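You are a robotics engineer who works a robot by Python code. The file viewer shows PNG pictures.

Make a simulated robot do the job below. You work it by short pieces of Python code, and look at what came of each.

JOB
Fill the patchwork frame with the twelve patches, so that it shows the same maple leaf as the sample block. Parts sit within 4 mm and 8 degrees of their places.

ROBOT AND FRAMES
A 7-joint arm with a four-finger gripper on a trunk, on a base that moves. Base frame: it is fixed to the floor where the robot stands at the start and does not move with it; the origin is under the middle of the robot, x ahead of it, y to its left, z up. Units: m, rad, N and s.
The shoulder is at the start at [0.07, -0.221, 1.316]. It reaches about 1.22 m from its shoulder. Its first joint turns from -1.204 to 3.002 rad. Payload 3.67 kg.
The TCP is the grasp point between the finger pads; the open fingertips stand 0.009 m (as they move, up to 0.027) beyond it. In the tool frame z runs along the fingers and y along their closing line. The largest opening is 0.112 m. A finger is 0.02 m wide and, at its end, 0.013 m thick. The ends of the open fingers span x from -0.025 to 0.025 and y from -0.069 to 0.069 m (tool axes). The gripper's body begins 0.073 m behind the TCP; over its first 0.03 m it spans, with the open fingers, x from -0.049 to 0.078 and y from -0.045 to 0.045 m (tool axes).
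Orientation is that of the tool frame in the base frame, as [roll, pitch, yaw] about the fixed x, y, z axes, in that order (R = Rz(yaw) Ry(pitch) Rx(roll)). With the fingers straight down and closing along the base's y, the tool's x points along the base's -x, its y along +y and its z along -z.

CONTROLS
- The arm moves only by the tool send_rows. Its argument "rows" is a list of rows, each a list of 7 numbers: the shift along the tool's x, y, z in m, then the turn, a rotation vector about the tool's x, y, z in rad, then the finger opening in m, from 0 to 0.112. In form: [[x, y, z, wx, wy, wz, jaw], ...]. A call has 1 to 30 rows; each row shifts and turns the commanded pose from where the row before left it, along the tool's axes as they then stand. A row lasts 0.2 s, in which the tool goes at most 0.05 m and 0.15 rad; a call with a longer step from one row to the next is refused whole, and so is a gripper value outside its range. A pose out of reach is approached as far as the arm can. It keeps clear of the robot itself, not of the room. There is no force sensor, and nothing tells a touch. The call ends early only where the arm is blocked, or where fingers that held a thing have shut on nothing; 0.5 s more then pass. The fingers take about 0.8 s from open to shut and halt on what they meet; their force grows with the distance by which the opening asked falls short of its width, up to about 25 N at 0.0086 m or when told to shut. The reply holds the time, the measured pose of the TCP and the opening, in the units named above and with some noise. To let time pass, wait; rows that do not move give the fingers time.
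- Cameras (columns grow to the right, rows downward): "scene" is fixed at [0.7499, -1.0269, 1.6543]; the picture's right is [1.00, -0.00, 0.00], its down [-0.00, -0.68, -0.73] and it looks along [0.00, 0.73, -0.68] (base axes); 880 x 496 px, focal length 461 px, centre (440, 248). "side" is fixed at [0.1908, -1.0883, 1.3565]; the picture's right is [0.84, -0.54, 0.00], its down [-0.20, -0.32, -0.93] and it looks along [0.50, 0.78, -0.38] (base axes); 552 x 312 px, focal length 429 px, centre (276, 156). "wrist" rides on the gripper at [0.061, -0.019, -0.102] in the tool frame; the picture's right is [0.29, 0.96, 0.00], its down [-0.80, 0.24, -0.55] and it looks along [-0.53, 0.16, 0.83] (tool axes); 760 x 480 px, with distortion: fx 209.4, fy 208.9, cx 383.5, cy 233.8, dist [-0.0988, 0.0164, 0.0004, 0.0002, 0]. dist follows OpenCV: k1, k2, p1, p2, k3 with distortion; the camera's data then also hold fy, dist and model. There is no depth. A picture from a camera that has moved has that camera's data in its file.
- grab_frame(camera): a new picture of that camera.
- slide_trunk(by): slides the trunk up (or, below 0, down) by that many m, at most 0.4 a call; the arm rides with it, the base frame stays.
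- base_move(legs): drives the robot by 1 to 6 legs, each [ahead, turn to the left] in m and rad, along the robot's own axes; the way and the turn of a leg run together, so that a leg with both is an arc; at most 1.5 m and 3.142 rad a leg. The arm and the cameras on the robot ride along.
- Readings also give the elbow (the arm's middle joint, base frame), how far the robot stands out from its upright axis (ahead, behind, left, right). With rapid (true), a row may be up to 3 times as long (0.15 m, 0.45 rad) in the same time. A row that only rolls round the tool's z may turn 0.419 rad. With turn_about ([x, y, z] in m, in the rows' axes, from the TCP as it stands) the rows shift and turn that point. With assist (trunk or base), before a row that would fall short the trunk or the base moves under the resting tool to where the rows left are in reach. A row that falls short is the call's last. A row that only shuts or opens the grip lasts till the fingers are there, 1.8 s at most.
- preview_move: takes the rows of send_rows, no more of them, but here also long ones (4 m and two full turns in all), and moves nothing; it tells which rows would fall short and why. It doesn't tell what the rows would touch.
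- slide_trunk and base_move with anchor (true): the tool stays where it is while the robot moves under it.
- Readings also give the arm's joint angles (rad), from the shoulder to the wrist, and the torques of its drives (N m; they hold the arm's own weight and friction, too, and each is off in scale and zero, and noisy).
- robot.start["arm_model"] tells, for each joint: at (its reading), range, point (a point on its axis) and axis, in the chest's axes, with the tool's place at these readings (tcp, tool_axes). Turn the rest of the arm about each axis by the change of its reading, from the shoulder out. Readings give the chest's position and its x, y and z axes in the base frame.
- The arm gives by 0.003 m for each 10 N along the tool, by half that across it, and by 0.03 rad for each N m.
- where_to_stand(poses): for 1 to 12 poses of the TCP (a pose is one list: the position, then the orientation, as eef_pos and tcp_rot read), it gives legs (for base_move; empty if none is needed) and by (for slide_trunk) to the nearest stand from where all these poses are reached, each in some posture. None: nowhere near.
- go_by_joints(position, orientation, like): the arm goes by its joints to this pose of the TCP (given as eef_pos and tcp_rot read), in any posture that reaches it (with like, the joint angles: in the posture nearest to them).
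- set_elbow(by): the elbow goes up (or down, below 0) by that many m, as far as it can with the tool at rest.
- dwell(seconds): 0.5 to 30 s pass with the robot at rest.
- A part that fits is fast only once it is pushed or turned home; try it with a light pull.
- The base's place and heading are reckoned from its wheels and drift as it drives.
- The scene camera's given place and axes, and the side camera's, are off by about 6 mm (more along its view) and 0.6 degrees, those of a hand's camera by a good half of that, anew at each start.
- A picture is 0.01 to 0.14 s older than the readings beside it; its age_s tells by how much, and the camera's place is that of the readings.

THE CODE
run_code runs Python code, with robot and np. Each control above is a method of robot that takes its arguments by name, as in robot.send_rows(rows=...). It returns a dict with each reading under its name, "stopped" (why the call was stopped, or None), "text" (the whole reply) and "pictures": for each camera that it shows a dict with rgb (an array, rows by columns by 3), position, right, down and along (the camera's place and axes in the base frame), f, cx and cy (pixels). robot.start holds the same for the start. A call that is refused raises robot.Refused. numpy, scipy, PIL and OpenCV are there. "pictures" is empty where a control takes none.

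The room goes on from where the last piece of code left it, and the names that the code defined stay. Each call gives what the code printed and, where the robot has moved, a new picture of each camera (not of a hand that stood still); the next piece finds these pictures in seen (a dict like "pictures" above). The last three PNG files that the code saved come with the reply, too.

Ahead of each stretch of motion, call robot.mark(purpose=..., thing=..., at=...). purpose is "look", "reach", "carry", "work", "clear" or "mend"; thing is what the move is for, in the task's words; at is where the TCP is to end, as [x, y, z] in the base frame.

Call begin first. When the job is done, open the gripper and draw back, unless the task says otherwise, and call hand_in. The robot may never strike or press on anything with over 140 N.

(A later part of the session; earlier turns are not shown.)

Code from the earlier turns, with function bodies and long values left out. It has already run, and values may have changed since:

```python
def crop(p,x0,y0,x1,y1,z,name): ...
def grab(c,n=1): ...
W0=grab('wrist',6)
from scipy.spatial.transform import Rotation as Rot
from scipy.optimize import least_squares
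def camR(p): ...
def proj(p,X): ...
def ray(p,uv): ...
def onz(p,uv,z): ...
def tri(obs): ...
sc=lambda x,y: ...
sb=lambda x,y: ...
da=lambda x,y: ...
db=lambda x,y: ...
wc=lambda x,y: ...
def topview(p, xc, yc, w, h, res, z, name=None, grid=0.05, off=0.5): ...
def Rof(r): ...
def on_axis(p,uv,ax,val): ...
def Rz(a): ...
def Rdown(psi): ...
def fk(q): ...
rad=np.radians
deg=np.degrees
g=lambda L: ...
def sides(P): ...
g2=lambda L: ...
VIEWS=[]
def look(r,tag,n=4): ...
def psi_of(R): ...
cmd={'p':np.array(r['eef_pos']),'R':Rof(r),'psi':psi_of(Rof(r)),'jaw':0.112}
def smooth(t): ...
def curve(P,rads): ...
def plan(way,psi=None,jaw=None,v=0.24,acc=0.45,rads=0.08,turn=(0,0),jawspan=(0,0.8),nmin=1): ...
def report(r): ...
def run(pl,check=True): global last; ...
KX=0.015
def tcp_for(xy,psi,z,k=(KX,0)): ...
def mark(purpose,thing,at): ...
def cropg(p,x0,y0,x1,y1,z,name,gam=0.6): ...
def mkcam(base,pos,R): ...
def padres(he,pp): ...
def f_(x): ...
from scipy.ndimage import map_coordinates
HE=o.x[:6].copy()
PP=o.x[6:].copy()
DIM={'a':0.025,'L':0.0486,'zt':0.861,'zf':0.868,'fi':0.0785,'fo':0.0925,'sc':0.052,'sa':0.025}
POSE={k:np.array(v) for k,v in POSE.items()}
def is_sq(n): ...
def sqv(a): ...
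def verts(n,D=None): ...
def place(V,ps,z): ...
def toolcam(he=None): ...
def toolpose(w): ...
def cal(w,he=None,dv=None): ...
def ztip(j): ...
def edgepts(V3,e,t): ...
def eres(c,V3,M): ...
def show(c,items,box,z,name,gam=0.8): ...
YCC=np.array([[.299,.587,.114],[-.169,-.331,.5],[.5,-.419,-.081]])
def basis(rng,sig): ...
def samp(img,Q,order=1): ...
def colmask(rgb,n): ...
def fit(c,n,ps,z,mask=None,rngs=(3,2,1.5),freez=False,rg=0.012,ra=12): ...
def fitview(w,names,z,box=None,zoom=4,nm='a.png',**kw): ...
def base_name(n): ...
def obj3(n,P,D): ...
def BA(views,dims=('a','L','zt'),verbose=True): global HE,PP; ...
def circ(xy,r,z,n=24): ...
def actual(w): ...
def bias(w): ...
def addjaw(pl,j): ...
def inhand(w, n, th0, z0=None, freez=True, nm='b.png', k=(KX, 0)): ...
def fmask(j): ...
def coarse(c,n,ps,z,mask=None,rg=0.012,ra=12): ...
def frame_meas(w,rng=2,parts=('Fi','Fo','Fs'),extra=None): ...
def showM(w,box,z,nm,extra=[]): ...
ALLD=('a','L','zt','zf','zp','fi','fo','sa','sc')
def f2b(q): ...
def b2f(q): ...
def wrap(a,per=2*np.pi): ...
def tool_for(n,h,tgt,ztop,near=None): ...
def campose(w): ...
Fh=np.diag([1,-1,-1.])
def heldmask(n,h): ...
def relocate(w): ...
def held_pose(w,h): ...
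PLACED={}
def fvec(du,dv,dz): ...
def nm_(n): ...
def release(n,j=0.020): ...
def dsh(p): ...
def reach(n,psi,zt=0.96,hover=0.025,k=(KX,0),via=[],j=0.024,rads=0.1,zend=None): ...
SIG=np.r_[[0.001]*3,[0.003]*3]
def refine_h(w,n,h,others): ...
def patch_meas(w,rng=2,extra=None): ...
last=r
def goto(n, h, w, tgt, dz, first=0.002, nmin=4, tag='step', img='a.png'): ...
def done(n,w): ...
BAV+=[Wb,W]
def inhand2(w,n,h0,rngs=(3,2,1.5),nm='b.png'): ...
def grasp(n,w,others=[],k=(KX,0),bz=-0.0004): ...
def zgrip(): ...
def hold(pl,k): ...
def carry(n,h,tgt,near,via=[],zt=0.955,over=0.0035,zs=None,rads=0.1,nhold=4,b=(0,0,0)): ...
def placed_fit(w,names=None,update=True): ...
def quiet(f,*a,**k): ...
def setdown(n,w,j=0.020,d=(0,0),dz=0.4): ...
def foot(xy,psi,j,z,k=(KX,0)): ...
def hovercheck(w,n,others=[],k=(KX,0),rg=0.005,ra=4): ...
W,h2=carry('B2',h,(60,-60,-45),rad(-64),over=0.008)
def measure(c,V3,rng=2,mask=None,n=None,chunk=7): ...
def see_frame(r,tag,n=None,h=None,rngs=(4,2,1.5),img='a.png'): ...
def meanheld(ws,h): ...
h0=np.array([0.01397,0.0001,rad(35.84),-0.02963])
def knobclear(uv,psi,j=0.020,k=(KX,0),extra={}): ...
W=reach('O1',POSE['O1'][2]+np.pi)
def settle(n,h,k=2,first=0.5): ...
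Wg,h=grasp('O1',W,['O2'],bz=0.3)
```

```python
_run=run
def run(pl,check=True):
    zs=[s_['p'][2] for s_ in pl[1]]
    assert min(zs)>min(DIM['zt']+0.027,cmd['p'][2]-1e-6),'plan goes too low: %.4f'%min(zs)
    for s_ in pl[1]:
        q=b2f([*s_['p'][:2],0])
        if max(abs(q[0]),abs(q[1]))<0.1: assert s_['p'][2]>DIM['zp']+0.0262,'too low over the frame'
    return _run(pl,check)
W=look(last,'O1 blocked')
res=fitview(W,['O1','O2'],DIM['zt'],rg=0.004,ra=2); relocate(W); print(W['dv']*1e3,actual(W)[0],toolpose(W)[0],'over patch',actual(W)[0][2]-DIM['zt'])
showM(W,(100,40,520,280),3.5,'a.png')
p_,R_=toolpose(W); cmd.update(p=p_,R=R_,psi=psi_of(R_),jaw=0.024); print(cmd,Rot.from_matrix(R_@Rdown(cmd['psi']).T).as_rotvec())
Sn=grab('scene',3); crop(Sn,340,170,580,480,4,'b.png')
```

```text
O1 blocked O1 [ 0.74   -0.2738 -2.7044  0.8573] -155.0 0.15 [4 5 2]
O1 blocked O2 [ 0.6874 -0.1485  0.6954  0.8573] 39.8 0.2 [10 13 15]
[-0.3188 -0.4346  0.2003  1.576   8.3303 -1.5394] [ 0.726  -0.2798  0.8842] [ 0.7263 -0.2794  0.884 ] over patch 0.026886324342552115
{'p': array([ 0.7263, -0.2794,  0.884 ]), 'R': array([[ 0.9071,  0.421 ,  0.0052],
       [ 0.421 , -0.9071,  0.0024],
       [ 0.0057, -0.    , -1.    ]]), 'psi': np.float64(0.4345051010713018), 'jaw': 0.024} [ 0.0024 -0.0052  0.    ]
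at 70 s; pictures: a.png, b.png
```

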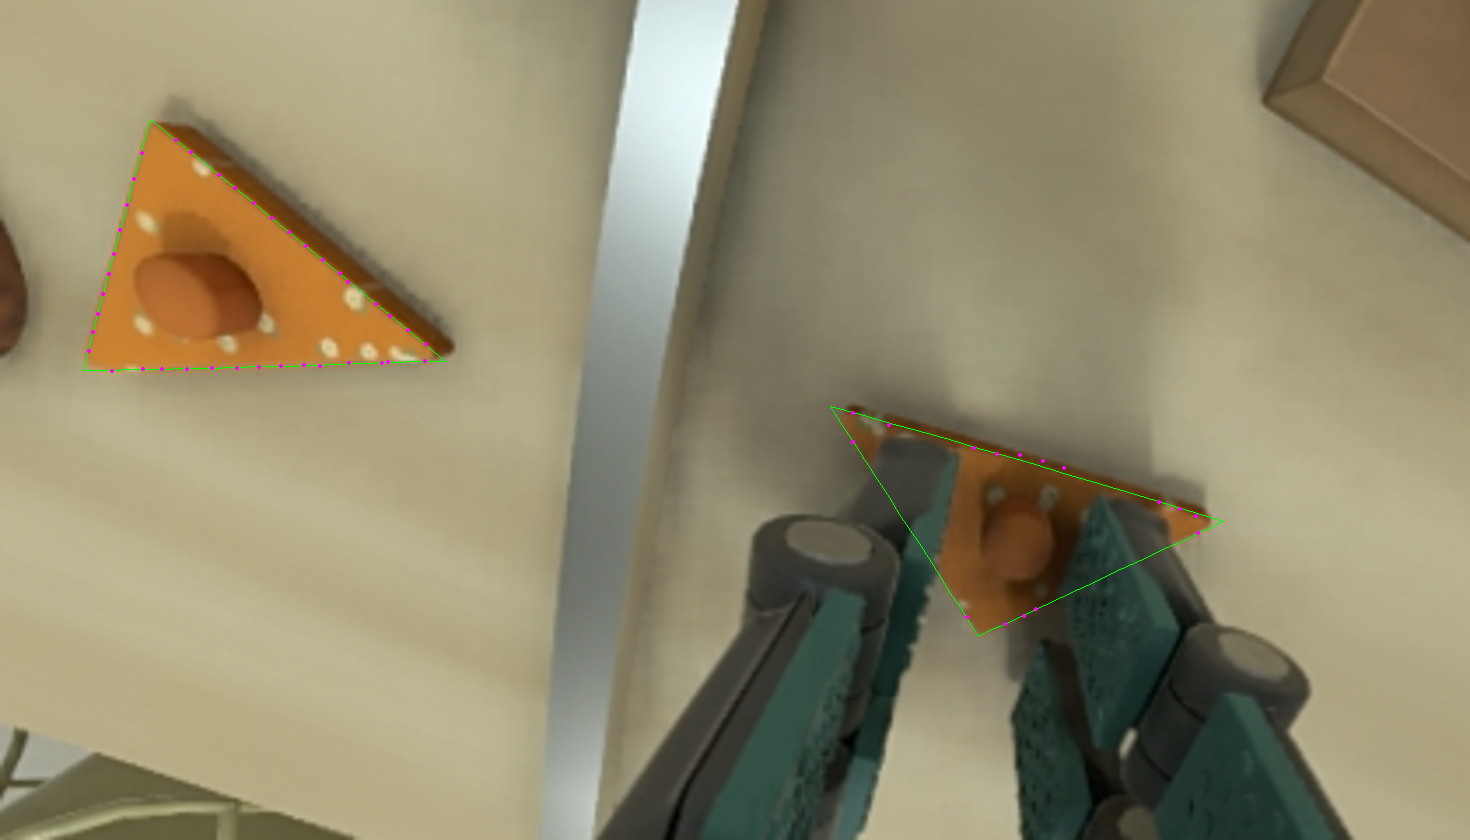

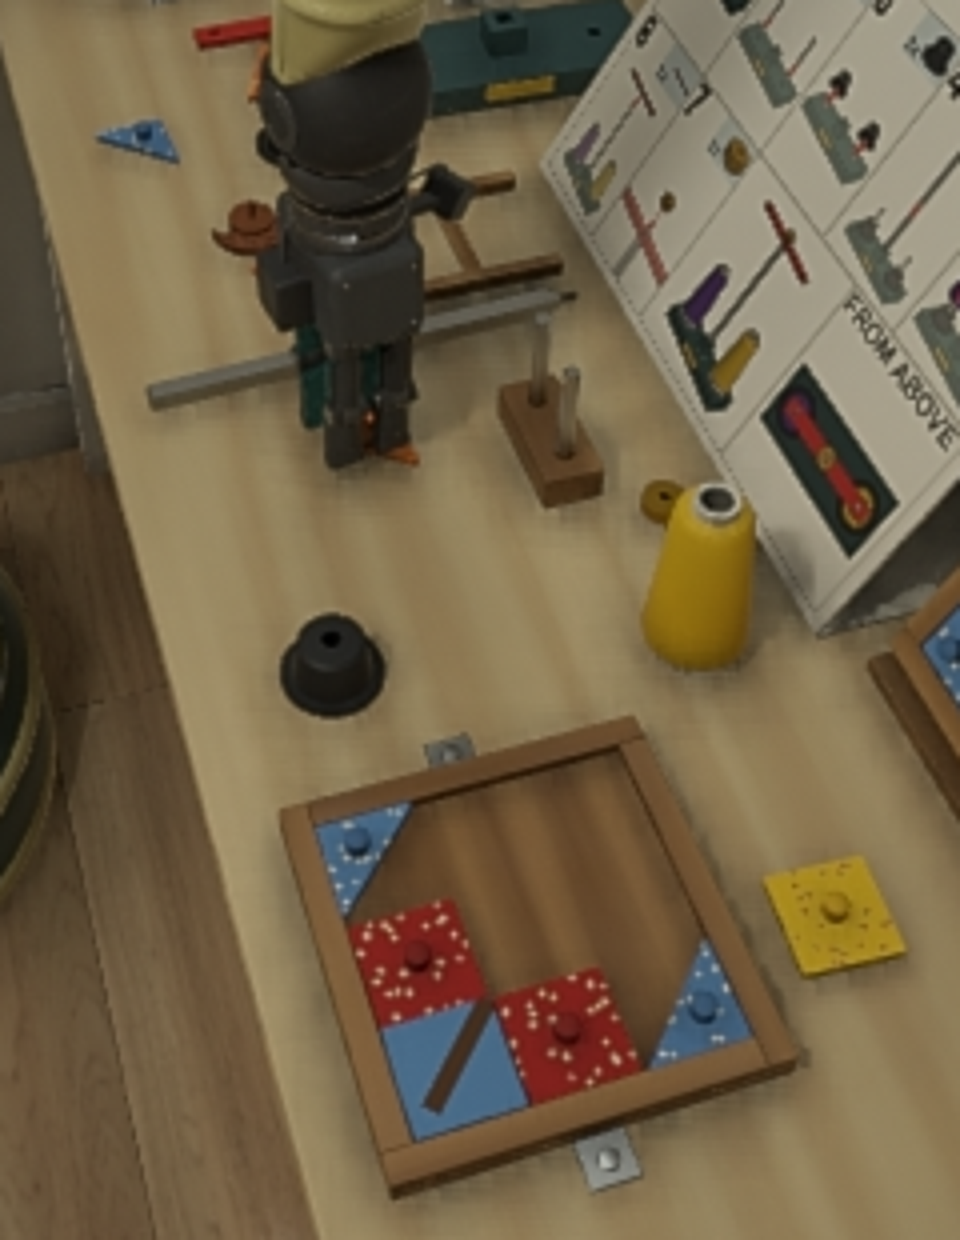

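```python
tg=tcp_for(POSE['O1'],cmd['psi'],zgrip()+0.0005)
mark('mend','orange triangle patch',tg)
r=run(plan([tg],nmin=2)); W=look(r,'O1 eased')
res=fitview(W,['O1','O2'],DIM['zt'],rg=0.004,ra=2); relocate(W); print(W['dv']*1e3,'bias',bias(W)*1e3,'over patch',actual(W)[0][2]-DIM['zt'],Rot.from_matrix(actual(W)[1]@Rdown(cmd['psi']).T).as_rotvec()*1e3)
```

```text
t 71.2 stopped None pos [0.7248, -0.2796, 0.8857] psi 24.9 err mm [-1.   0.9 -1.3] mrad [4. 6. 0.] jaw 0.0237
  q [2.224, 0.623, -0.358, 2.159, -2.47, -0.084, -1.407] tq [30.42, -16.54, -1.02, 2.0, 0.19, 0.08, 0.1] elbow [0.7155, -0.3049, 1.5884] chest [0.1209, 0.0249, 1.365]
O1 eased O1 [ 0.7406 -0.274  -2.6769  0.8573] -153.4 0.25 [ 3 11  2]
O1 eased O2 [ 0.6874 -0.1492  0.6936  0.8573] 39.7 0.22 [10  9 14]
[-1.024  -0.6612 -0.387  11.7688 -0.9406 -7.0052] bias [-1.0975 -0.7288 -1.2341] over patch 0.028465944038375435 [16.1429  4.8026 -7.114 ]
at 71 s; pictures: scene, wrist, side
```

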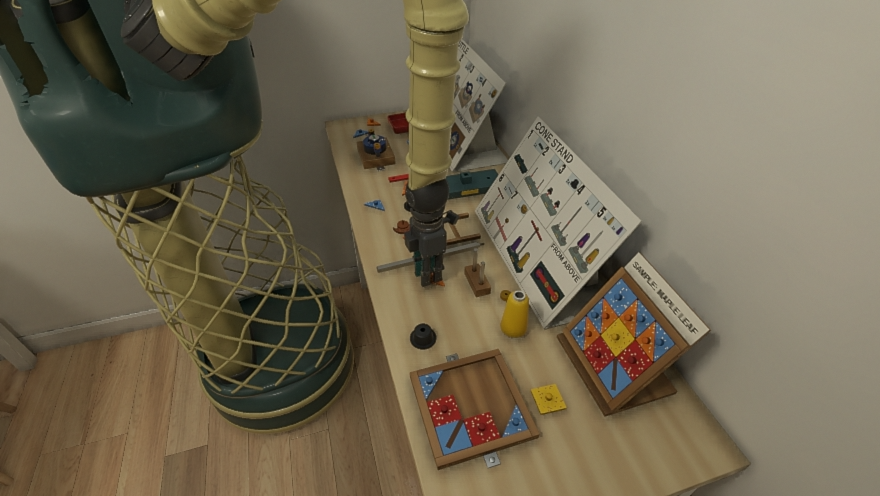

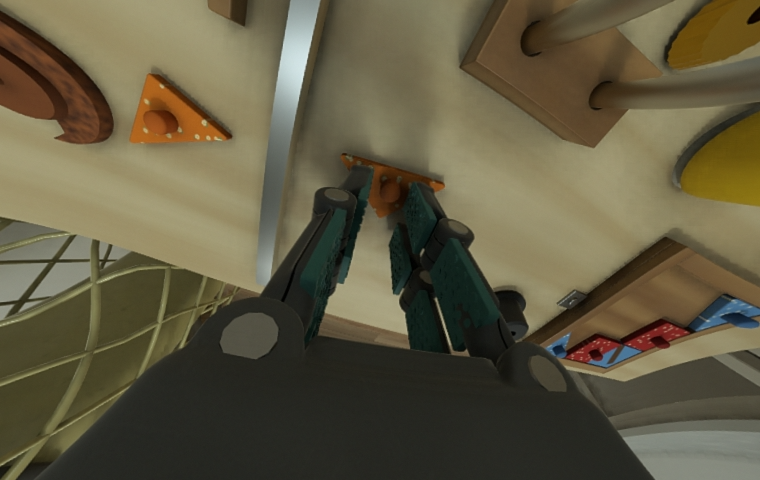

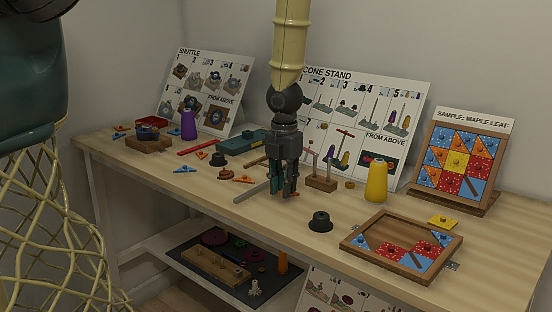

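```python
POSE['O1']=res['O1'][:3]-[0.0006,0,0]
def after_grip(n,r,others=[]):
    w=look(r,n+' grip')
    if others:
        fitview(w,others,DIM['zt'],rg=0.004,ra=2)
        if w.get('M'): relocate(w)
    p,R=actual(w); X=Fh@R.T@(np.r_[POSE[n][:2],DIM['zt']]-p); print('knob was at',X*1e3,'bias',bias(w)*1e3)
    assert 0.011<r['grip_width']<0.0135
    return w,inhand2(w,n,np.array([X[0],0.0,POSE[n][2]-psi_of(R),X[2]]))
def grasp(n,w,others=[],k=(KX,0)):
    b=bias(w); print('bias',b*1e3); assert np.abs(b).max()<0.005
    tg=tcp_for(POSE[n],cmd['psi'],zgrip(),k)
    r=run(addjaw(plan([tg-b],v=0.06,acc=0.15),0.007)); return after_grip(n,r,others)
mark('reach','orange triangle patch',cmd['p'])
r=run(addjaw(([],[]),0.007)); Wg,h=after_grip('O1',r,['O2']); pg=cmd['p'].copy(); bg=bias(Wg)
W,h2=carry('O1',h,(43.4,-43.0,135),rad(-28),over=0.009,nhold=2)
placed_fit(W,['B2']); ws=[W]+settle('O1',h,1); mh=meanheld(ws,(h+h2)/2)
def tilt(w): return Rot.from_matrix(actual(w)[1]@cmd['R'].T).as_rotvec()*1e3
print([tilt(w) for w in ws],cmd['p']-pg)
```

```text
t 72.2 stopped None pos [0.7251, -0.2794, 0.8861] psi 24.9 err mm [-0.7  1.1 -0.9] mrad [ 1.  8. -1.] jaw 0.0121
  q [2.22, 0.616, -0.358, 2.159, -2.466, -0.082, -1.405] tq [31.67, -15.94, -2.18, 0.95, 0.15, -0.03, -0.01] elbow [0.7195, -0.3016, 1.5891] chest [0.1207, 0.025, 1.365]
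O1 grip O2 [ 0.6872 -0.1487  0.695   0.8573] 39.8 0.28 [10 12 14]
knob was at [ 15.9934  -0.0001 -30.1688] bias [-0.0439 -0.2533  0.5913]
in hand O1 [ 15.14   0.11 -30.19] -180.11 expected [ 15.99   0.   -30.17] -178.05 0.19 [3 7 4]
14 rows
t 76.6 stopped None pos [0.8488, -0.6185, 0.909] psi -27.9 err mm [ 0.2  0.3 -1.7] mrad [1. 6. 2.] jaw 0.0121
  q [2.002, 0.686, -0.799, 1.511, -2.25, 0.641, -0.813] tq [30.26, -16.43, -10.27, -5.83, -0.03, 0.16, -0.04] elbow [0.7412, -0.3314, 1.5037] chest [0.121, 0.0249, 1.3651]
[4.014, -2.618]
 dv [-1.4 -0.2  0.4  0.1 -2.7 -0.7] bias [-1.05 -1.19 -1.25] {'Fi': (10, 0.4), 'Fo': (50, 0.18), 'R1@': (6, 0.16), 'B1@': (5, 0.68), 'B2@': (29, 0.25), 'Y': (34, 0.2)} chest z [0.0005, -0.0006, 1.0]
 held at [ 42.18 -43.62] angle 135.13 top over final 14.01 mm
in hand O1 [ 14.85  -0.12 -30.29] -179.73 expected [ 15.14   0.11 -30.19] -180.11 0.25 [ 4 10  2]
   B2 [ 60.77 -61.78] -44.74 was [ 60.57 -61.75] -45.15 [11  7 11]
77.1 [ 42.32 -45.61] 135.22 11.92 bias [-0.32 -3.26 -3.28] [0.0022, -0.0046, 1.0]
mean held [ 42.07 -44.59] 135.37 12.91 mean bias [-0.68 -2.23 -2.26]
[array([0.8327, 1.7551, 2.341 ]), array([6.9485, 2.8322, 3.8702])] [ 0.1228 -0.3384  0.0237]
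at 77 s; pictures: scene, wrist, side, b.png, a.png
```

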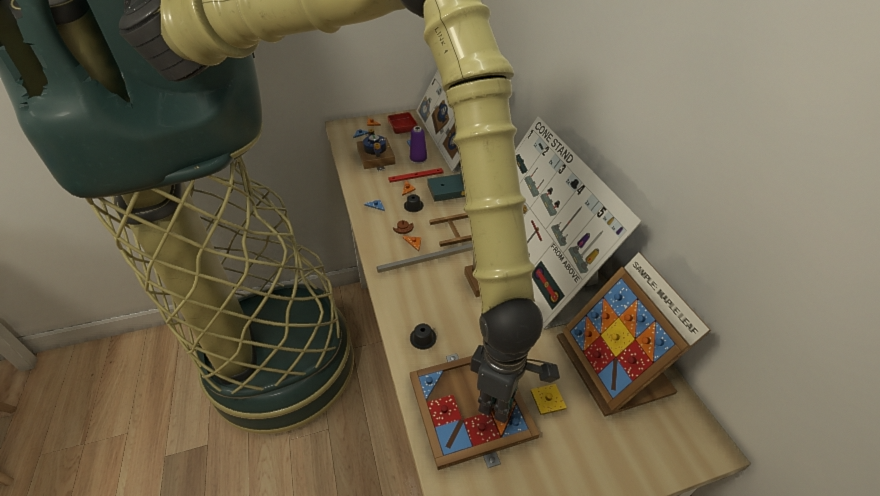

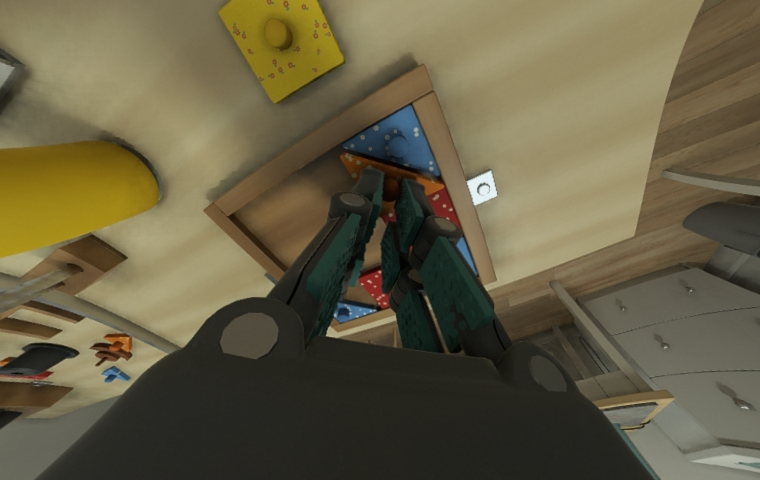

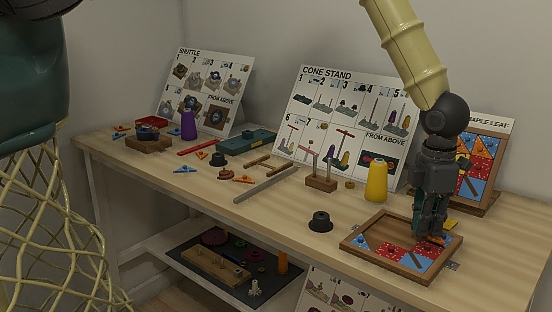

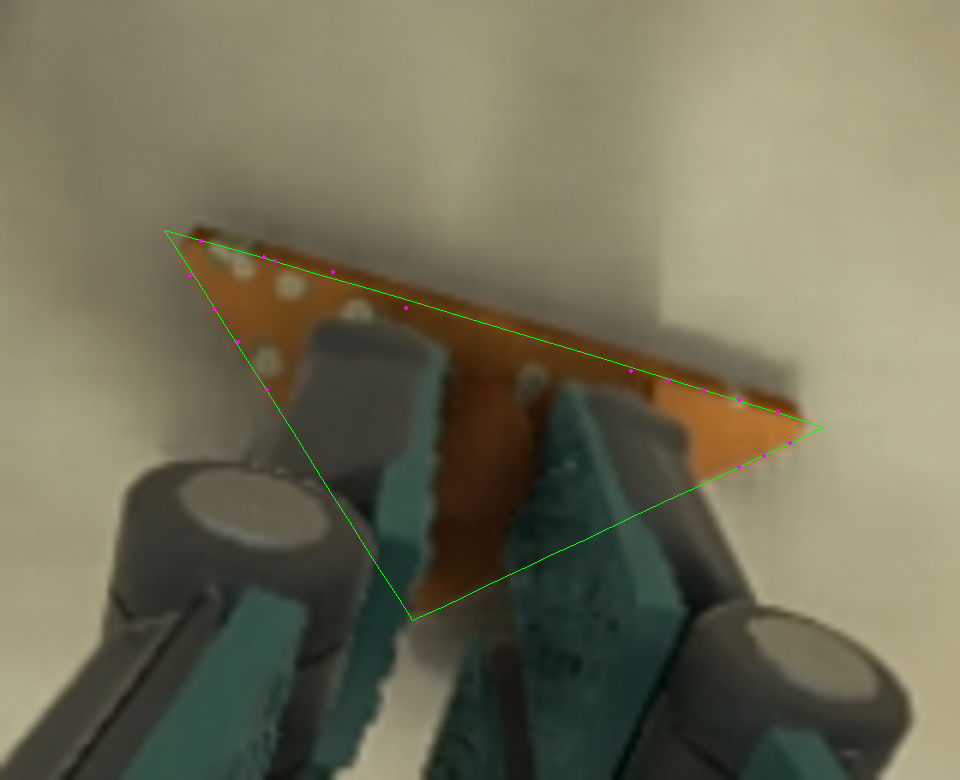

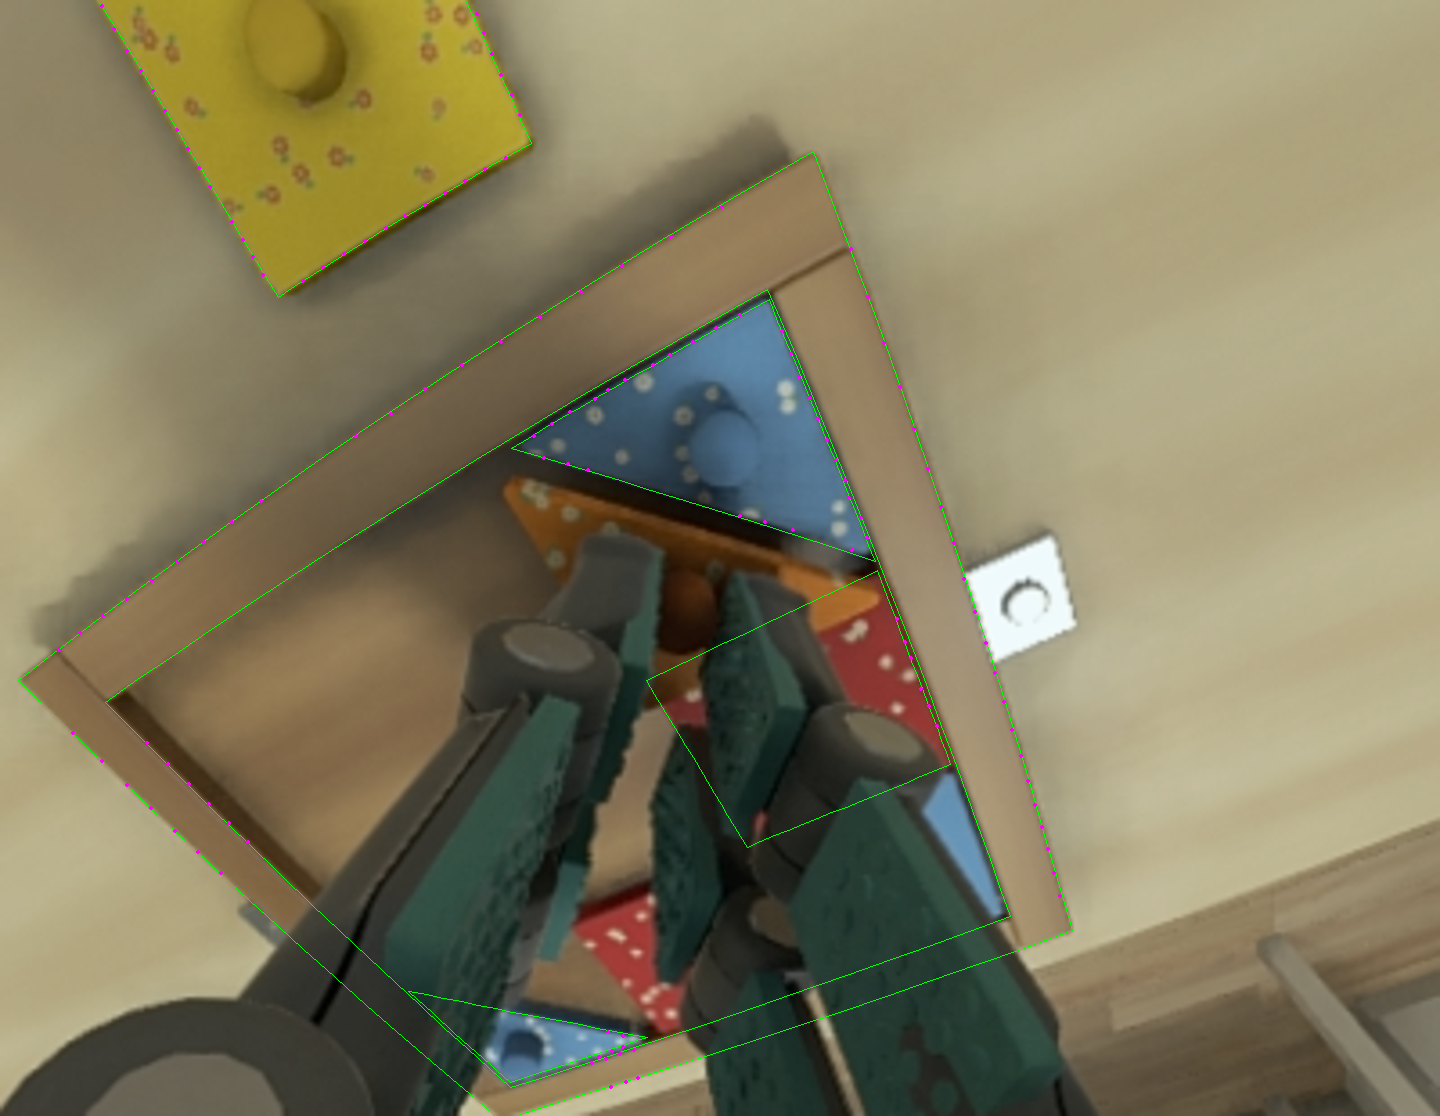

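```python
K0={k:W0[k] for k in('f','fy','cx','cy')}; KD=np.array(W0['dist'])
DIM.update(dcx=0.,dcy=0.,df=0.,dk=0.); INTR=DIM
def mkcam(base,pos,R):
    c=dict(base); c['position']=pos; c['right'],c['down'],c['along']=R.T
    if 'dist' in c:
        c['cx']=K0['cx']+INTR['dcx']*1e3; c['cy']=K0['cy']+INTR['dcy']*1e3; c['f']=K0['f']*(1+INTR['df']); c['fy']=K0['fy']*(1+INTR['df']); c['dist']=KD+[INTR['dk'],0,0,0,0]
    return c
def BA(views,dims=('a','L','zt'),verbose=True,nfev=25):
    global HE,PP,INTR
    views=[v for v in views if v.get('M')]
    names=sorted({('F' if n[0]=='F' else n) for v in views for n in v['M']}); nd=len(dims); o1=11+nd; o2=o1+3*len(names)
    x0=np.r_[HE,PP,[DIM[k] for k in dims],np.concatenate([POSE[n] for n in names]),np.concatenate([v.get('dv',np.zeros(6)) for v in views])]
    def unpack(x):
        global INTR
        D=dict(DIM); D.update(zip(dims,x[11:o1])); INTR=D; return D,{n:x[o1+3*i:o1+3*i+3] for i,n in enumerate(names)}
    def vres(x,i,D,P):
        v=views[i]; dv=x[o2+6*i:o2+6*i+6]; c=cal(v,x[:6],dv)
        e=np.concatenate([eres(c,obj3(n,P,D),M) for n,M in v['M'].items()])/0.25
        return np.r_[np.sign(e)*np.sqrt(2*np.log1p(e*e/2)),dv/v.get('sig',SIG)]
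    def pres(x): return np.r_[padres(x[:6],x[6:11])/0.4,x[:2]/0.004,(x[2]-0.0063)/0.0001,x[3:6]/0.006,(x[8]-0.015)/0.001,x[10]/0.001,(x[11:o2]-x0[11:o2])/0.05]
    def full(x):
        D,P=unpack(x); return [pres(x)]+[vres(x,i,D,P) for i in range(len(views))]
    dep=[list(range(len(views))) if (k<6 or 11<=k<o1) else [] for k in range(o1)]
    for n in names: dep+=[[i for i,v in enumerate(views) if any((m==n or (n=='F' and m[0]=='F')) for m in v['M'])]]*3
    for i in range(len(views)): dep+=[[i]]*6
    def jac(x):
        F=full(x); off=np.r_[0,np.cumsum([len(f) for f in F])]; J=np.zeros((off[-1],len(x)))
        for k in range(len(x)):
            y=x.copy(); y[k]+=1e-7; D,P=unpack(y); J[:off[1],k]=(pres(y)-F[0])/1e-7
            for i in dep[k]: J[off[i+1]:off[i+2],k]=(vres(y,i,D,P)-F[i+1])/1e-7
        return J
    try:
        o=least_squares(lambda x:np.concatenate(full(x)),x0,jac,x_scale=1e-3,max_nfev=nfev); x=o.x; sd=np.sqrt(np.diag(np.linalg.inv(o.jac.T@o.jac)))
        HE=x[:6].copy();PP=x[6:11].copy(); D,P=unpack(x); DIM.update(D); POSE.update({k:v.copy() for k,v in P.items()})
    finally: INTR=DIM
    print('cost',o.cost,len(o.fun),'HE',(HE*1e3).round(2),'+-',(sd[:6]*1e3).round(2),'PP',(PP*1e3).round(2)); print({k:(round(DIM[k]*1e3,2).item(),round(sd[11+i]*1e3,2).item()) for i,k in enumerate(dims)})
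    for i,v in enumerate(views):
        v['dv']=x[o2+6*i:o2+6*i+6].copy(); c=cal(v)
        if verbose: print(v['tag'],(v['dv']*1e3).round(1),{n:round(float(np.median(np.abs(eres(c,obj3(n,POSE,DIM),M)))),2) for n,M in v['M'].items()})
    for n in PLACED:
        if n+'@' in names: PLACED[n]=b2f(POSE[n+'@'])
        else: POSE[n+'@']=f2b(PLACED[n])
    print({n:[round(float(a)*1e3,2) for a in q[:2]]+[round(float(deg(wrap(q[2]))),2)] for n,q in PLACED.items()},POSE['F'])
import time; t0=time.time()
BAV+=[W]+[v for v in VIEWS if v['tag']=='B2 in']
BA(BAV,dims=ALLD+('dcx','dcy','df','dk'),nfev=10); print(time.time()-t0)
```

```text
cost 515.9753966322587 2129 HE [-0.52  1.93  6.3  -2.74  3.81  1.8 ] +- [0.28 0.18 0.1  1.09 1.87 1.09] PP [ 7.3  24.86 15.06  9.87  0.32]
{'a': (25.24, 0.03), 'L': (49.66, 0.08), 'zt': (857.3, 0.47), 'zf': (866.42, 0.46), 'zp': (865.22, 0.46), 'fi': (78.85, 0.11), 'fo': (92.76, 0.12), 'sa': (25.32, 0.04), 'sc': (52.03, 0.07), 'dcx': (0.87, 0.2), 'dcy': (-0.03, 0.4), 'df': (0.63, 1.65), 'dk': (-0.38, 0.32)}
start [ 0.2  0.6 -0.1 -2.5 -1.   0.1] {'R1': 0.2, 'B1': 0.09, 'B2': 0.16, 'O1': 0.11, 'R2': 0.1, 'Fo': 0.07}
stand [-0.5  0.1  0.2 -2.  -0.1 -0.4] {'R1': 0.08, 'B1': 0.2, 'B2': 0.11, 'O1': 0.06, 'O2': 0.12, 'Y': 0.03, 'B3': 0.2, 'R2': 0.18, 'O3': 0.24, 'Fi': 0.1, 'Fo': 0.2}
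R1 hover [-0.2 -0.1  0.6  0.3 -2.2 -1.4] {'R1': 0.04, 'B1': 0.03, 'B2': 0.13, 'Fo': 0.11}
R1 grip [-0.5  0.  -1.1 -1.7 -2.1 -1.7] {'B1': 0.08, 'B2': 0.08}
R1 over b [-0.3 -0.   0.1  1.4  1.6  0.5] {'Fi': 0.1, 'Fo': 0.15, 'Fs': 0.05, 'Y': 0.09}
R1 low [ 0.  -0.1 -0.5  1.   2.1 -0.5] {'Fi': 0.14, 'Fo': 0.11, 'Fs': 0.06}
R1 lifted [ 0.8 -0.8 -0.1  1.3  1.4  1.8] {'Fi': 0.1, 'Fo': 0.15, 'Fs': 0.1, 'R1@': 0.18, 'Y': 0.1}
R2 hover [-0.2  0.2  1.  -4.5  1.3  0.9] {'R2': 0.05, 'B3': 0.04, 'O3': 0.06}
scene [ 0.1  2.1 -4.6  3.   1.2 -0.7] {'R1': 0.2, 'B1': 0.08, 'B2': 0.16, 'O1': 0.08, 'O2': 0.16, 'Y': 0.07, 'B3': 0.1, 'O3': 0.2, 'Fi': 0.06, 'Fo': 0.11, 'Fs': 0.13}
side [-4.2 -7.3  5.8  3.5  7.7  1.8] {'R1': 0.37, 'Y': 0.22, 'Fi': 0.15, 'Fo': 0.18, 'Fs': 0.3}
R2 over b [ 0.8  1.3 -0.1 -0.1 -1.2 -0.9] {'Fi': 0.14, 'Fo': 0.17, 'Fs': 0.1, 'R1@': 0.1, 'Y': 0.1}
B1 hover [ 0.6 -0.7 -0.2 -1.2 -0.5 -1.7] {'B1': 0.1, 'O1': 0.1}
B1 over [-0.2  1.5 -0.9  0.4 -0.1 -2.1] {'Fi': 0.09, 'Fo': 0.37, 'Fs': 0.11, 'R1@': 0.11, 'R2@': 0.08}
B2 hover [-0.1 -0.3  0.9 -0.4 -0.3  0.4] {'B2': 0.14, 'O1': 0.06, 'O2': 0.08}
O1 hover [ 0.5 -0.4  0.4  1.2  1.2 -0.2] {'O1': 0.17, 'O2': 0.06}
O1 over [-0.6 -0.4  0.2 -0.1  0.4  1.3] {'Fi': 0.36, 'Fo': 0.09, 'R1@': 0.24, 'B1@': 0.13, 'B2@': 0.17, 'Y': 0.11}
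B2 in [ 0.3  0.2 -0.3 -0.3  0.7  2.2] {'Fi': 0.06, 'Fo': 0.12, 'Fs': 0.15, 'R1@': 0.18, 'Y': 0.08}
{'R1': [0.21, -52.66, -0.04], 'R2': [-52.1, -0.92, 0.25], 'B1': [-62.99, 63.14, 136.32], 'B2': [61.11, -61.84, -44.63]} [ 0.8082 -0.5976  0.2963]
2.977003574371338
at 77 s; pictures: none, as the robot has not moved
```

```python
W['M'].pop('B1@'); PLACED['B1']=np.array([-0.0612,0.0621,rad(135)]); POSE['B1@']=f2b(PLACED['B1'])
h0=np.array([0.015,0,rad(180),-0.0302]); h=np.mean([inhand2(w,'O1',h0,rngs=(2,1.5),nm=None) for w in (Wg,W,ws[1])],0)
ws=settle('O1',h,2,first=2.0); mh=meanheld(ws,h)
W=goto('O1',h,mh,(43.4,-43.7,135),1.0,first=0.003,tag='in',nmin=8)
```

```text
in hand O1 [ 14.96   0.09 -30.3 ] 179.9 expected [ 15.    0.  -30.2] 180.0 0.32 [2 8 4]
in hand O1 [ 14.82  -0.13 -30.27] 180.33 expected [ 15.    0.  -30.2] 180.0 0.2 [ 4 10  2]
in hand O1 [ 14.82  -0.15 -30.23] 180.33 expected [ 15.    0.  -30.2] 180.0 0.28 [4 9 3]
79.1 [ 42.33 -44.52] 135.58 12.98 bias [ 0.04 -2.14 -2.21] [0.0019, -0.0036, 1.0]
79.6 [ 42.23 -43.54] 135.56 13.73 bias [-0.37 -1.21 -1.48] [0.001, -0.0016, 1.0]
mean held [ 42.28 -44.03] 135.57 13.36 mean bias [-0.16 -1.68 -1.85]
move [1.22 0.43] -12.36 turn -0.57
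t 81.9 stopped None pos [0.8501, -0.6189, 0.8971] psi -28.5 err mm [ 0.4 -0.8 -1.3] mrad [1. 6. 3.] jaw 0.0121
  q [1.977, 0.691, -0.78, 1.499, -2.239, 0.634, -0.806] tq [31.73, -15.99, -10.67, -4.53, 0.17, 0.12, 0.0] elbow [0.7429, -0.3345, 1.4921] chest [0.1232, 0.0239, 1.3653]
 dv [ 0.1  0.1  0.2 -4.9 -1.   2.9] bias [ 0.59 -0.99 -1.21] {'Fi': (23, 0.74), 'Fo': (46, 0.15), 'R1@': (8, 0.06), 'R2@': (4, 0.08), 'B2@': (25, 0.35), 'Y': (18, 0.2)} chest z [0.0009, -0.0014, 1.0]
 held at [ 44.24 -43.4 ] angle 135.08 top over final 1.65 mm
 miss (u,v,z,angle) [0.84 0.3  0.65 0.08]
at 82 s; pictures: scene, wrist, side, a.png
```

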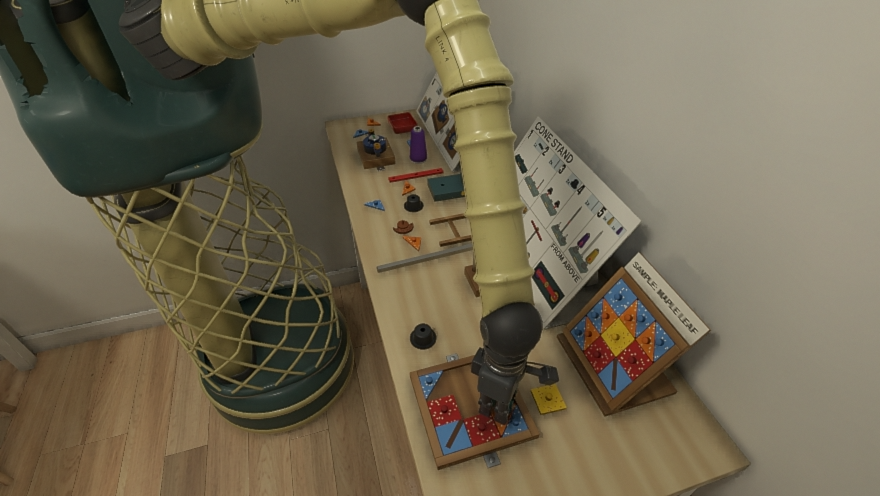

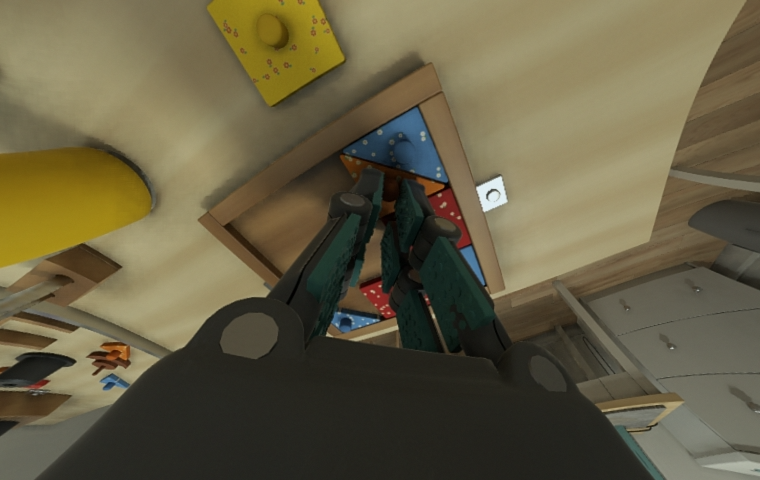

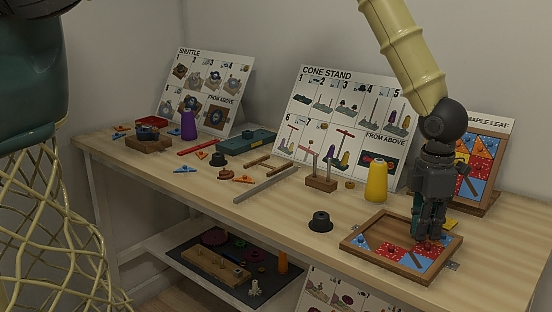

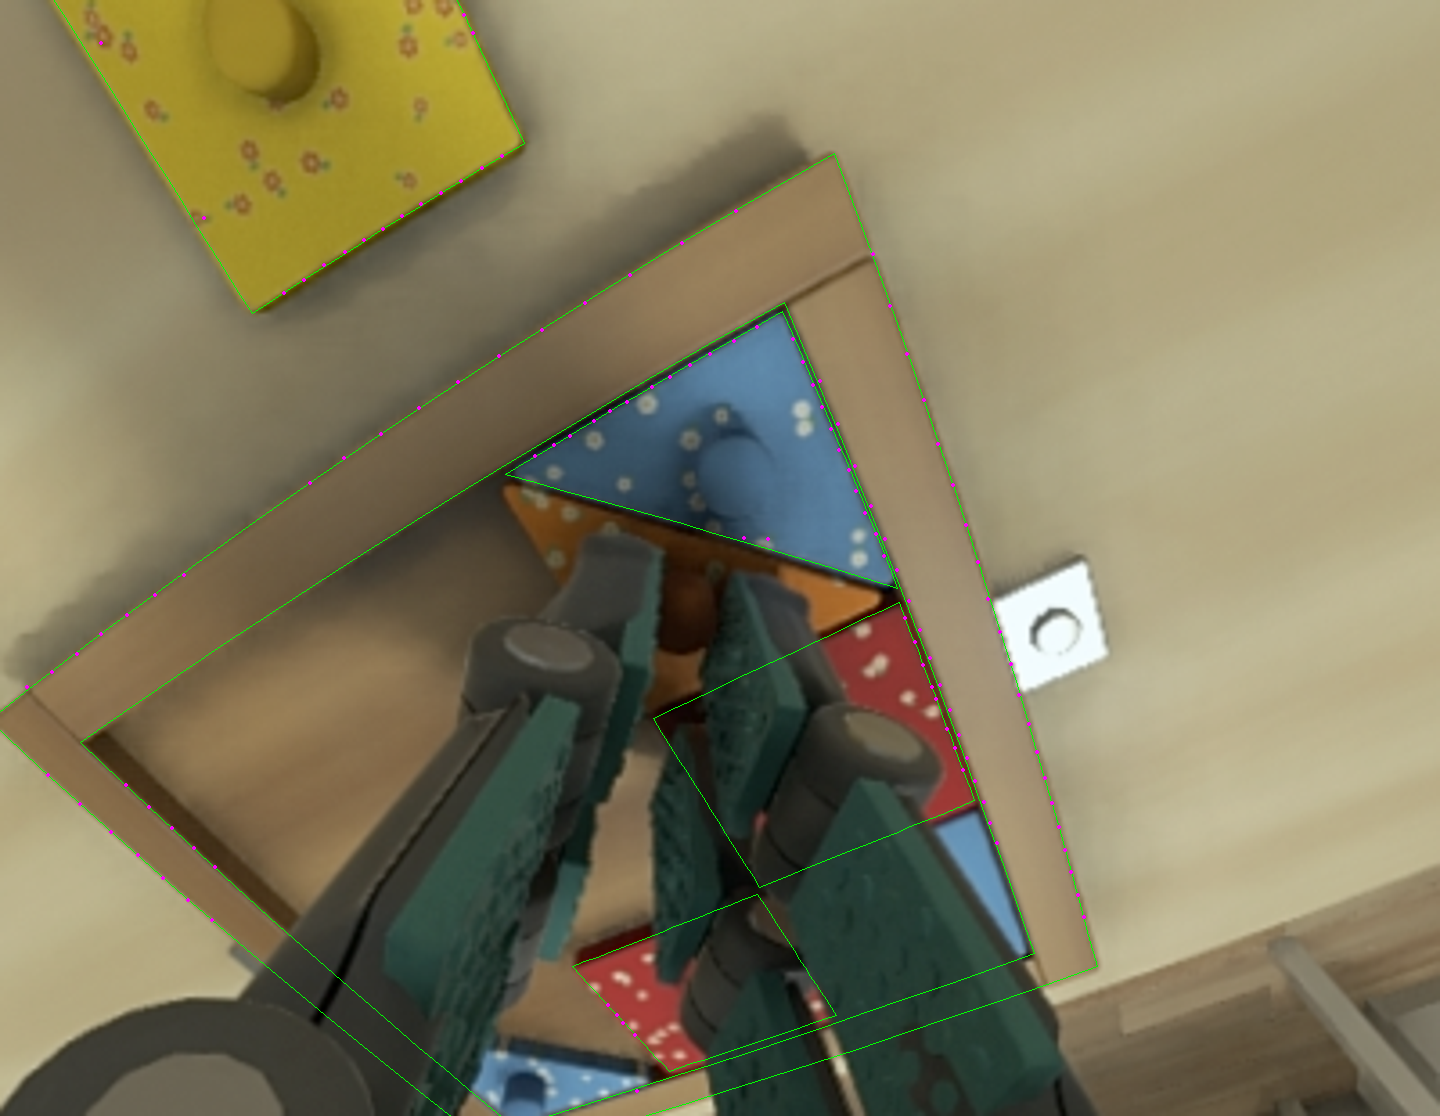

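```python
setdown('O1',W,d=(-0.8,-0.9),dz=0.3)
cmd['R']=Rot.from_rotvec(np.array([1.5,5,2])*1e-3).as_matrix()@cmd['R']; cmd['p']=cmd['p']+np.array([-0.1,-1.4,-1.0])*1e-3
W=reach('O2',POSE['O2'][2]-np.pi); hovercheck(W,'O2',[]); print(bias(W)*1e3,tilt(W))
```

```text
t 82.6 stopped None pos [0.8514, -0.6199, 0.896] psi -28.5 err mm [ 2.2 -0.7 -1. ] mrad [1. 6. 3.] jaw 0.0121
  q [1.976, 0.693, -0.778, 1.499, -2.239, 0.634, -0.808] tq [30.72, -15.66, -10.84, -6.4, 0.1, 0.15, 0.05] elbow [0.7401, -0.3353, 1.4931] chest [0.1217, 0.0235, 1.3641]
t 83.9 stopped None pos [0.8509, -0.6195, 0.8961] psi -28.5 err mm [ 1.7 -0.3 -0.9] mrad [2. 6. 3.] jaw 0.0197
  q [1.977, 0.693, -0.78, 1.501, -2.239, 0.634, -0.808] tq [31.2, -16.48, -10.51, -4.97, 0.19, 0.03, 0.03] elbow [0.7421, -0.3341, 1.4975] chest [0.1218, 0.0233, 1.3641]
22 rows 0.4733669825452643
t 89.4 stopped None pos [0.7007, -0.1374, 0.9108] psi -140.2 err mm [ 2.4  1.2 -0.7] mrad [-3. -5. -4.] jaw 0.0235
  q [2.073, -0.009, -0.37, 2.278, -1.086, 0.367, 0.592] tq [37.7, -2.09, -7.53, 4.03, 0.07, 0.15, 0.06] elbow [0.7097, 0.0231, 1.5829] chest [0.1223, 0.0241, 1.3658]
 chest z [0.0004, -0.0003, 1.0] [5.236, -1.745]
O2 hover O2 [ 0.6864 -0.1489  0.6979  0.8573] 40.0 0.15 [ 6 14  4]
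dv [ 0.5225  1.065  -1.4013  0.6336 -0.0557 -1.8914]
O2 hover O2 [ 0.6868 -0.1482  0.6957  0.8573] 39.9 0.08 [ 6 14  4]
height by size: 0.25 mm
[ 2.017   2.168  -2.1757] [-2.8759 -3.7849 -5.8909]
at 89 s; pictures: scene, wrist, side, a.png
```

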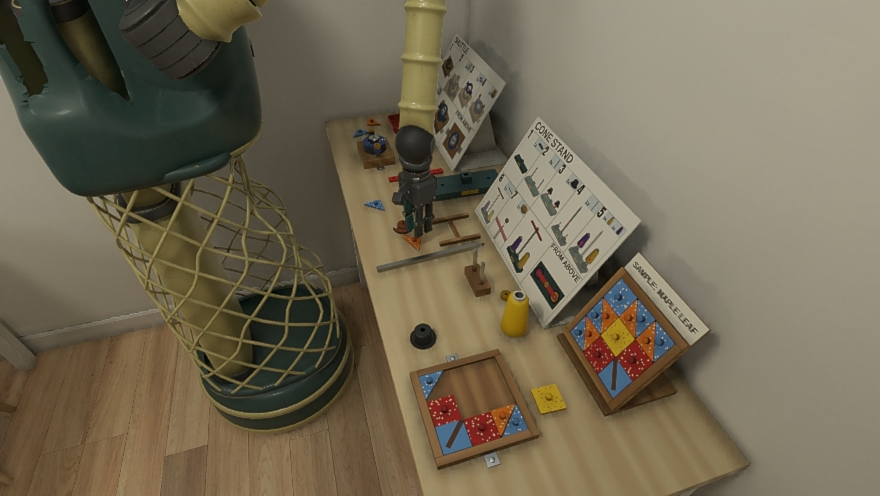

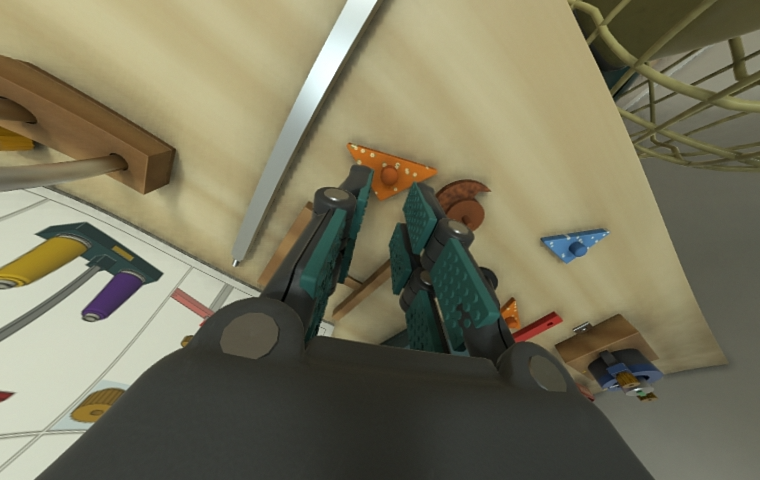

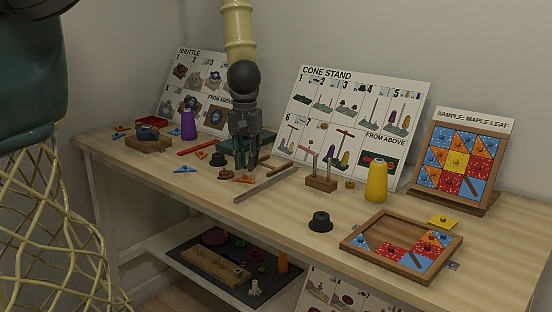

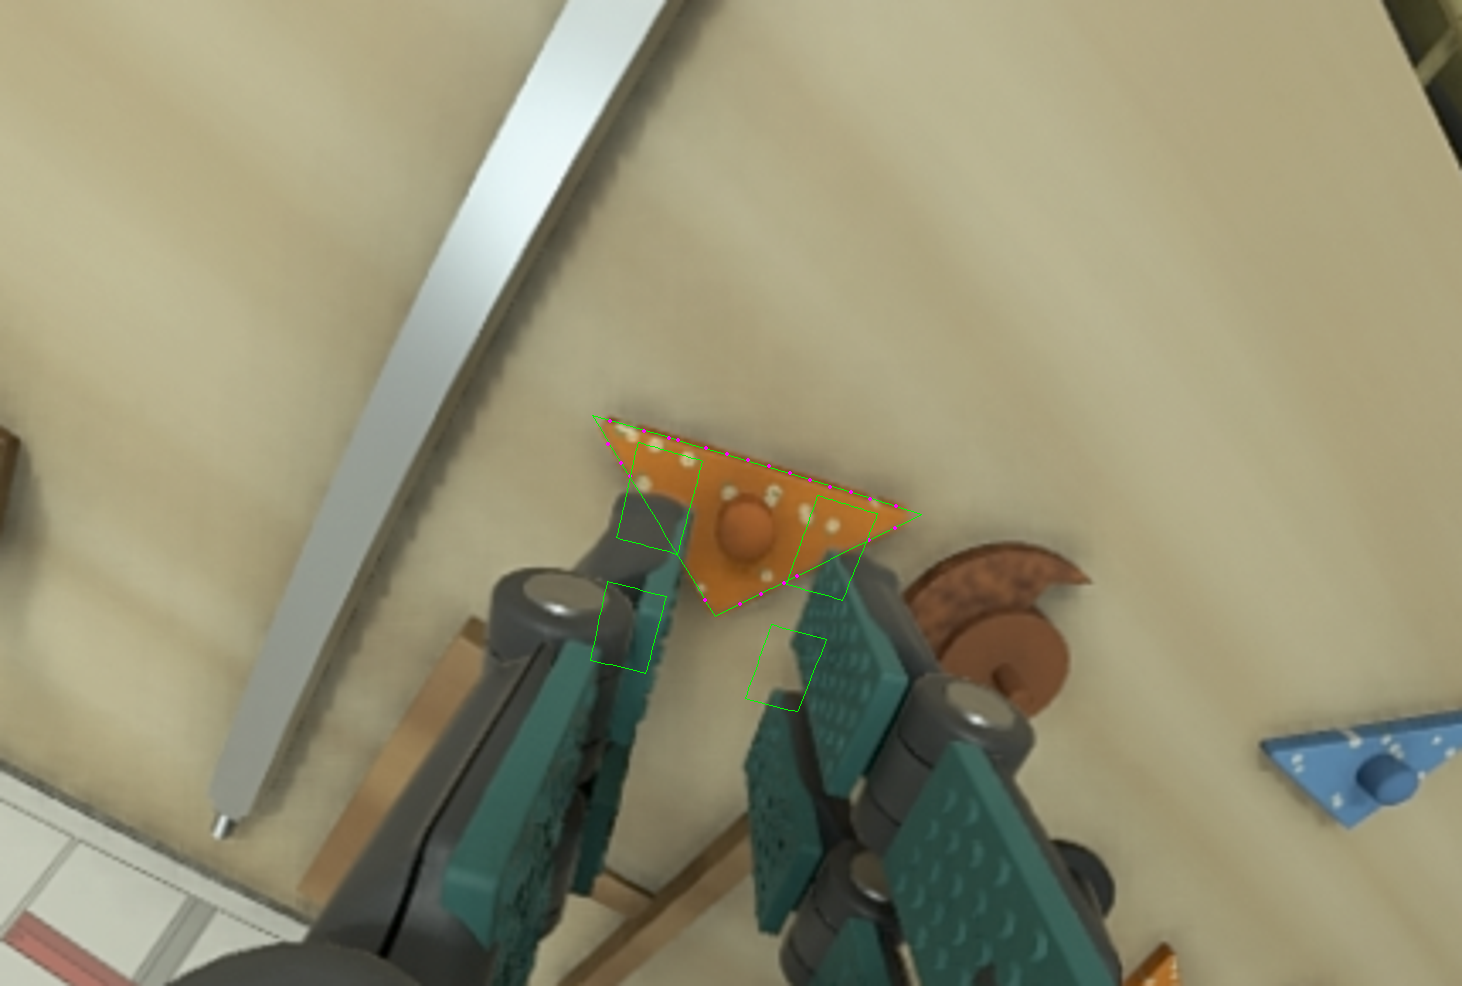

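```python
cmd['R']=Rot.from_rotvec(np.array([-1.5,-2.5,-3])*1e-3).as_matrix()@cmd['R']; cmd['p']=cmd['p']+np.array([1.5,1.5,-1.5])*1e-3
Wg,h=grasp('O2',W,['B3'])
print(knobclear((-43.7,42.9),rad(-208)))
W,h2=carry('O2',h,(-43.5,42.9,-45),rad(-208),over=0.006,nhold=3)
placed_fit(W,['B1']); ws=settle('O2',h,2,first=1.0); mh=meanheld(ws,(h+h2)/2); print([tilt(w) for w in ws])
```

```text
bias [ 0.517   0.668  -0.6757]
t 91.6 stopped None pos [0.6975, -0.1383, 0.8872] psi -140.2 err mm [-0.3  0.9  0. ] mrad [-3.  1.  1.] jaw 0.0122
  q [2.014, -0.017, -0.372, 2.251, -1.047, 0.394, 0.564] tq [38.55, -1.58, -6.86, 4.93, 0.16, 0.17, -0.02] elbow [0.7183, 0.033, 1.5602] chest [0.1221, 0.0244, 1.3658]
O2 grip B3 [0.574  0.0069 1.148  0.8573] 65.8 0.26 [4 9 4]
knob was at [ 14.4173   0.889  -28.9707] bias [-0.5626  1.1565 -0.9439]
in hand O2 [ 14.93   0.12 -27.94] 180.17 expected [ 14.42   0.   -28.97] 179.97 0.46 [3 7 2]
{'R2': 7.9, 'B1': 10.2, 'R1': 54.1}
15 rows
t 95.4 stopped None pos [0.7657, -0.5766, 0.9055] psi -208.2 err mm [-1.5 -0.1  0.1] mrad [0. 2. 2.] jaw 0.0122
  q [1.963, 0.571, -0.874, 1.763, -1.868, 0.642, 1.976] tq [30.44, -13.65, -13.4, -2.16, 0.11, -0.07, -0.03] elbow [0.7586, -0.2783, 1.5036] chest [0.122, 0.0238, 1.3632]
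[1.047, -5.585]
 dv [ 0.8  0.2 -0.5 -4.8  2.7 -2.8] bias [-0.24  0.33 -0.86] {'Fi': (8, 0.11), 'Fo': (48, 0.34), 'Fs': (21, 0.17), 'R2@': (14, 0.21), 'B1@': (29, 0.23), 'B2@': (7, 0.3), 'O1@': (5, 0.26)} chest z [0.0004, -0.0005, 1.0]
 held at [-43.99  43.06] angle -45.02 top over final 11.39 mm
in hand O2 [ 14.61   0.2  -27.93] 179.9 expected [ 14.93   0.12 -27.94] 180.17 0.19 [2 9 3]
   B1 [-61.27  62.09] 134.54 was [-61.2  62.1] 135.0 [12  6 11]
96.4 [-43.94  42.9 ] -44.99 11.33 bias [-0.15  0.15 -0.92] [0.0006, -0.0007, 1.0]
96.9 [-43.96  42.81] -44.97 11.5 bias [-0.13  0.02 -0.77] [0.0006, -0.0007, 1.0]
mean held [-43.86  42.72] -45.11 11.43 mean bias [-0.14  0.08 -0.85]
[array([-2.423 ,  5.5718,  0.1455]), array([-0.7729,  6.1646,  0.6095])]
at 97 s; pictures: scene, wrist, side, b.png, a.png
```

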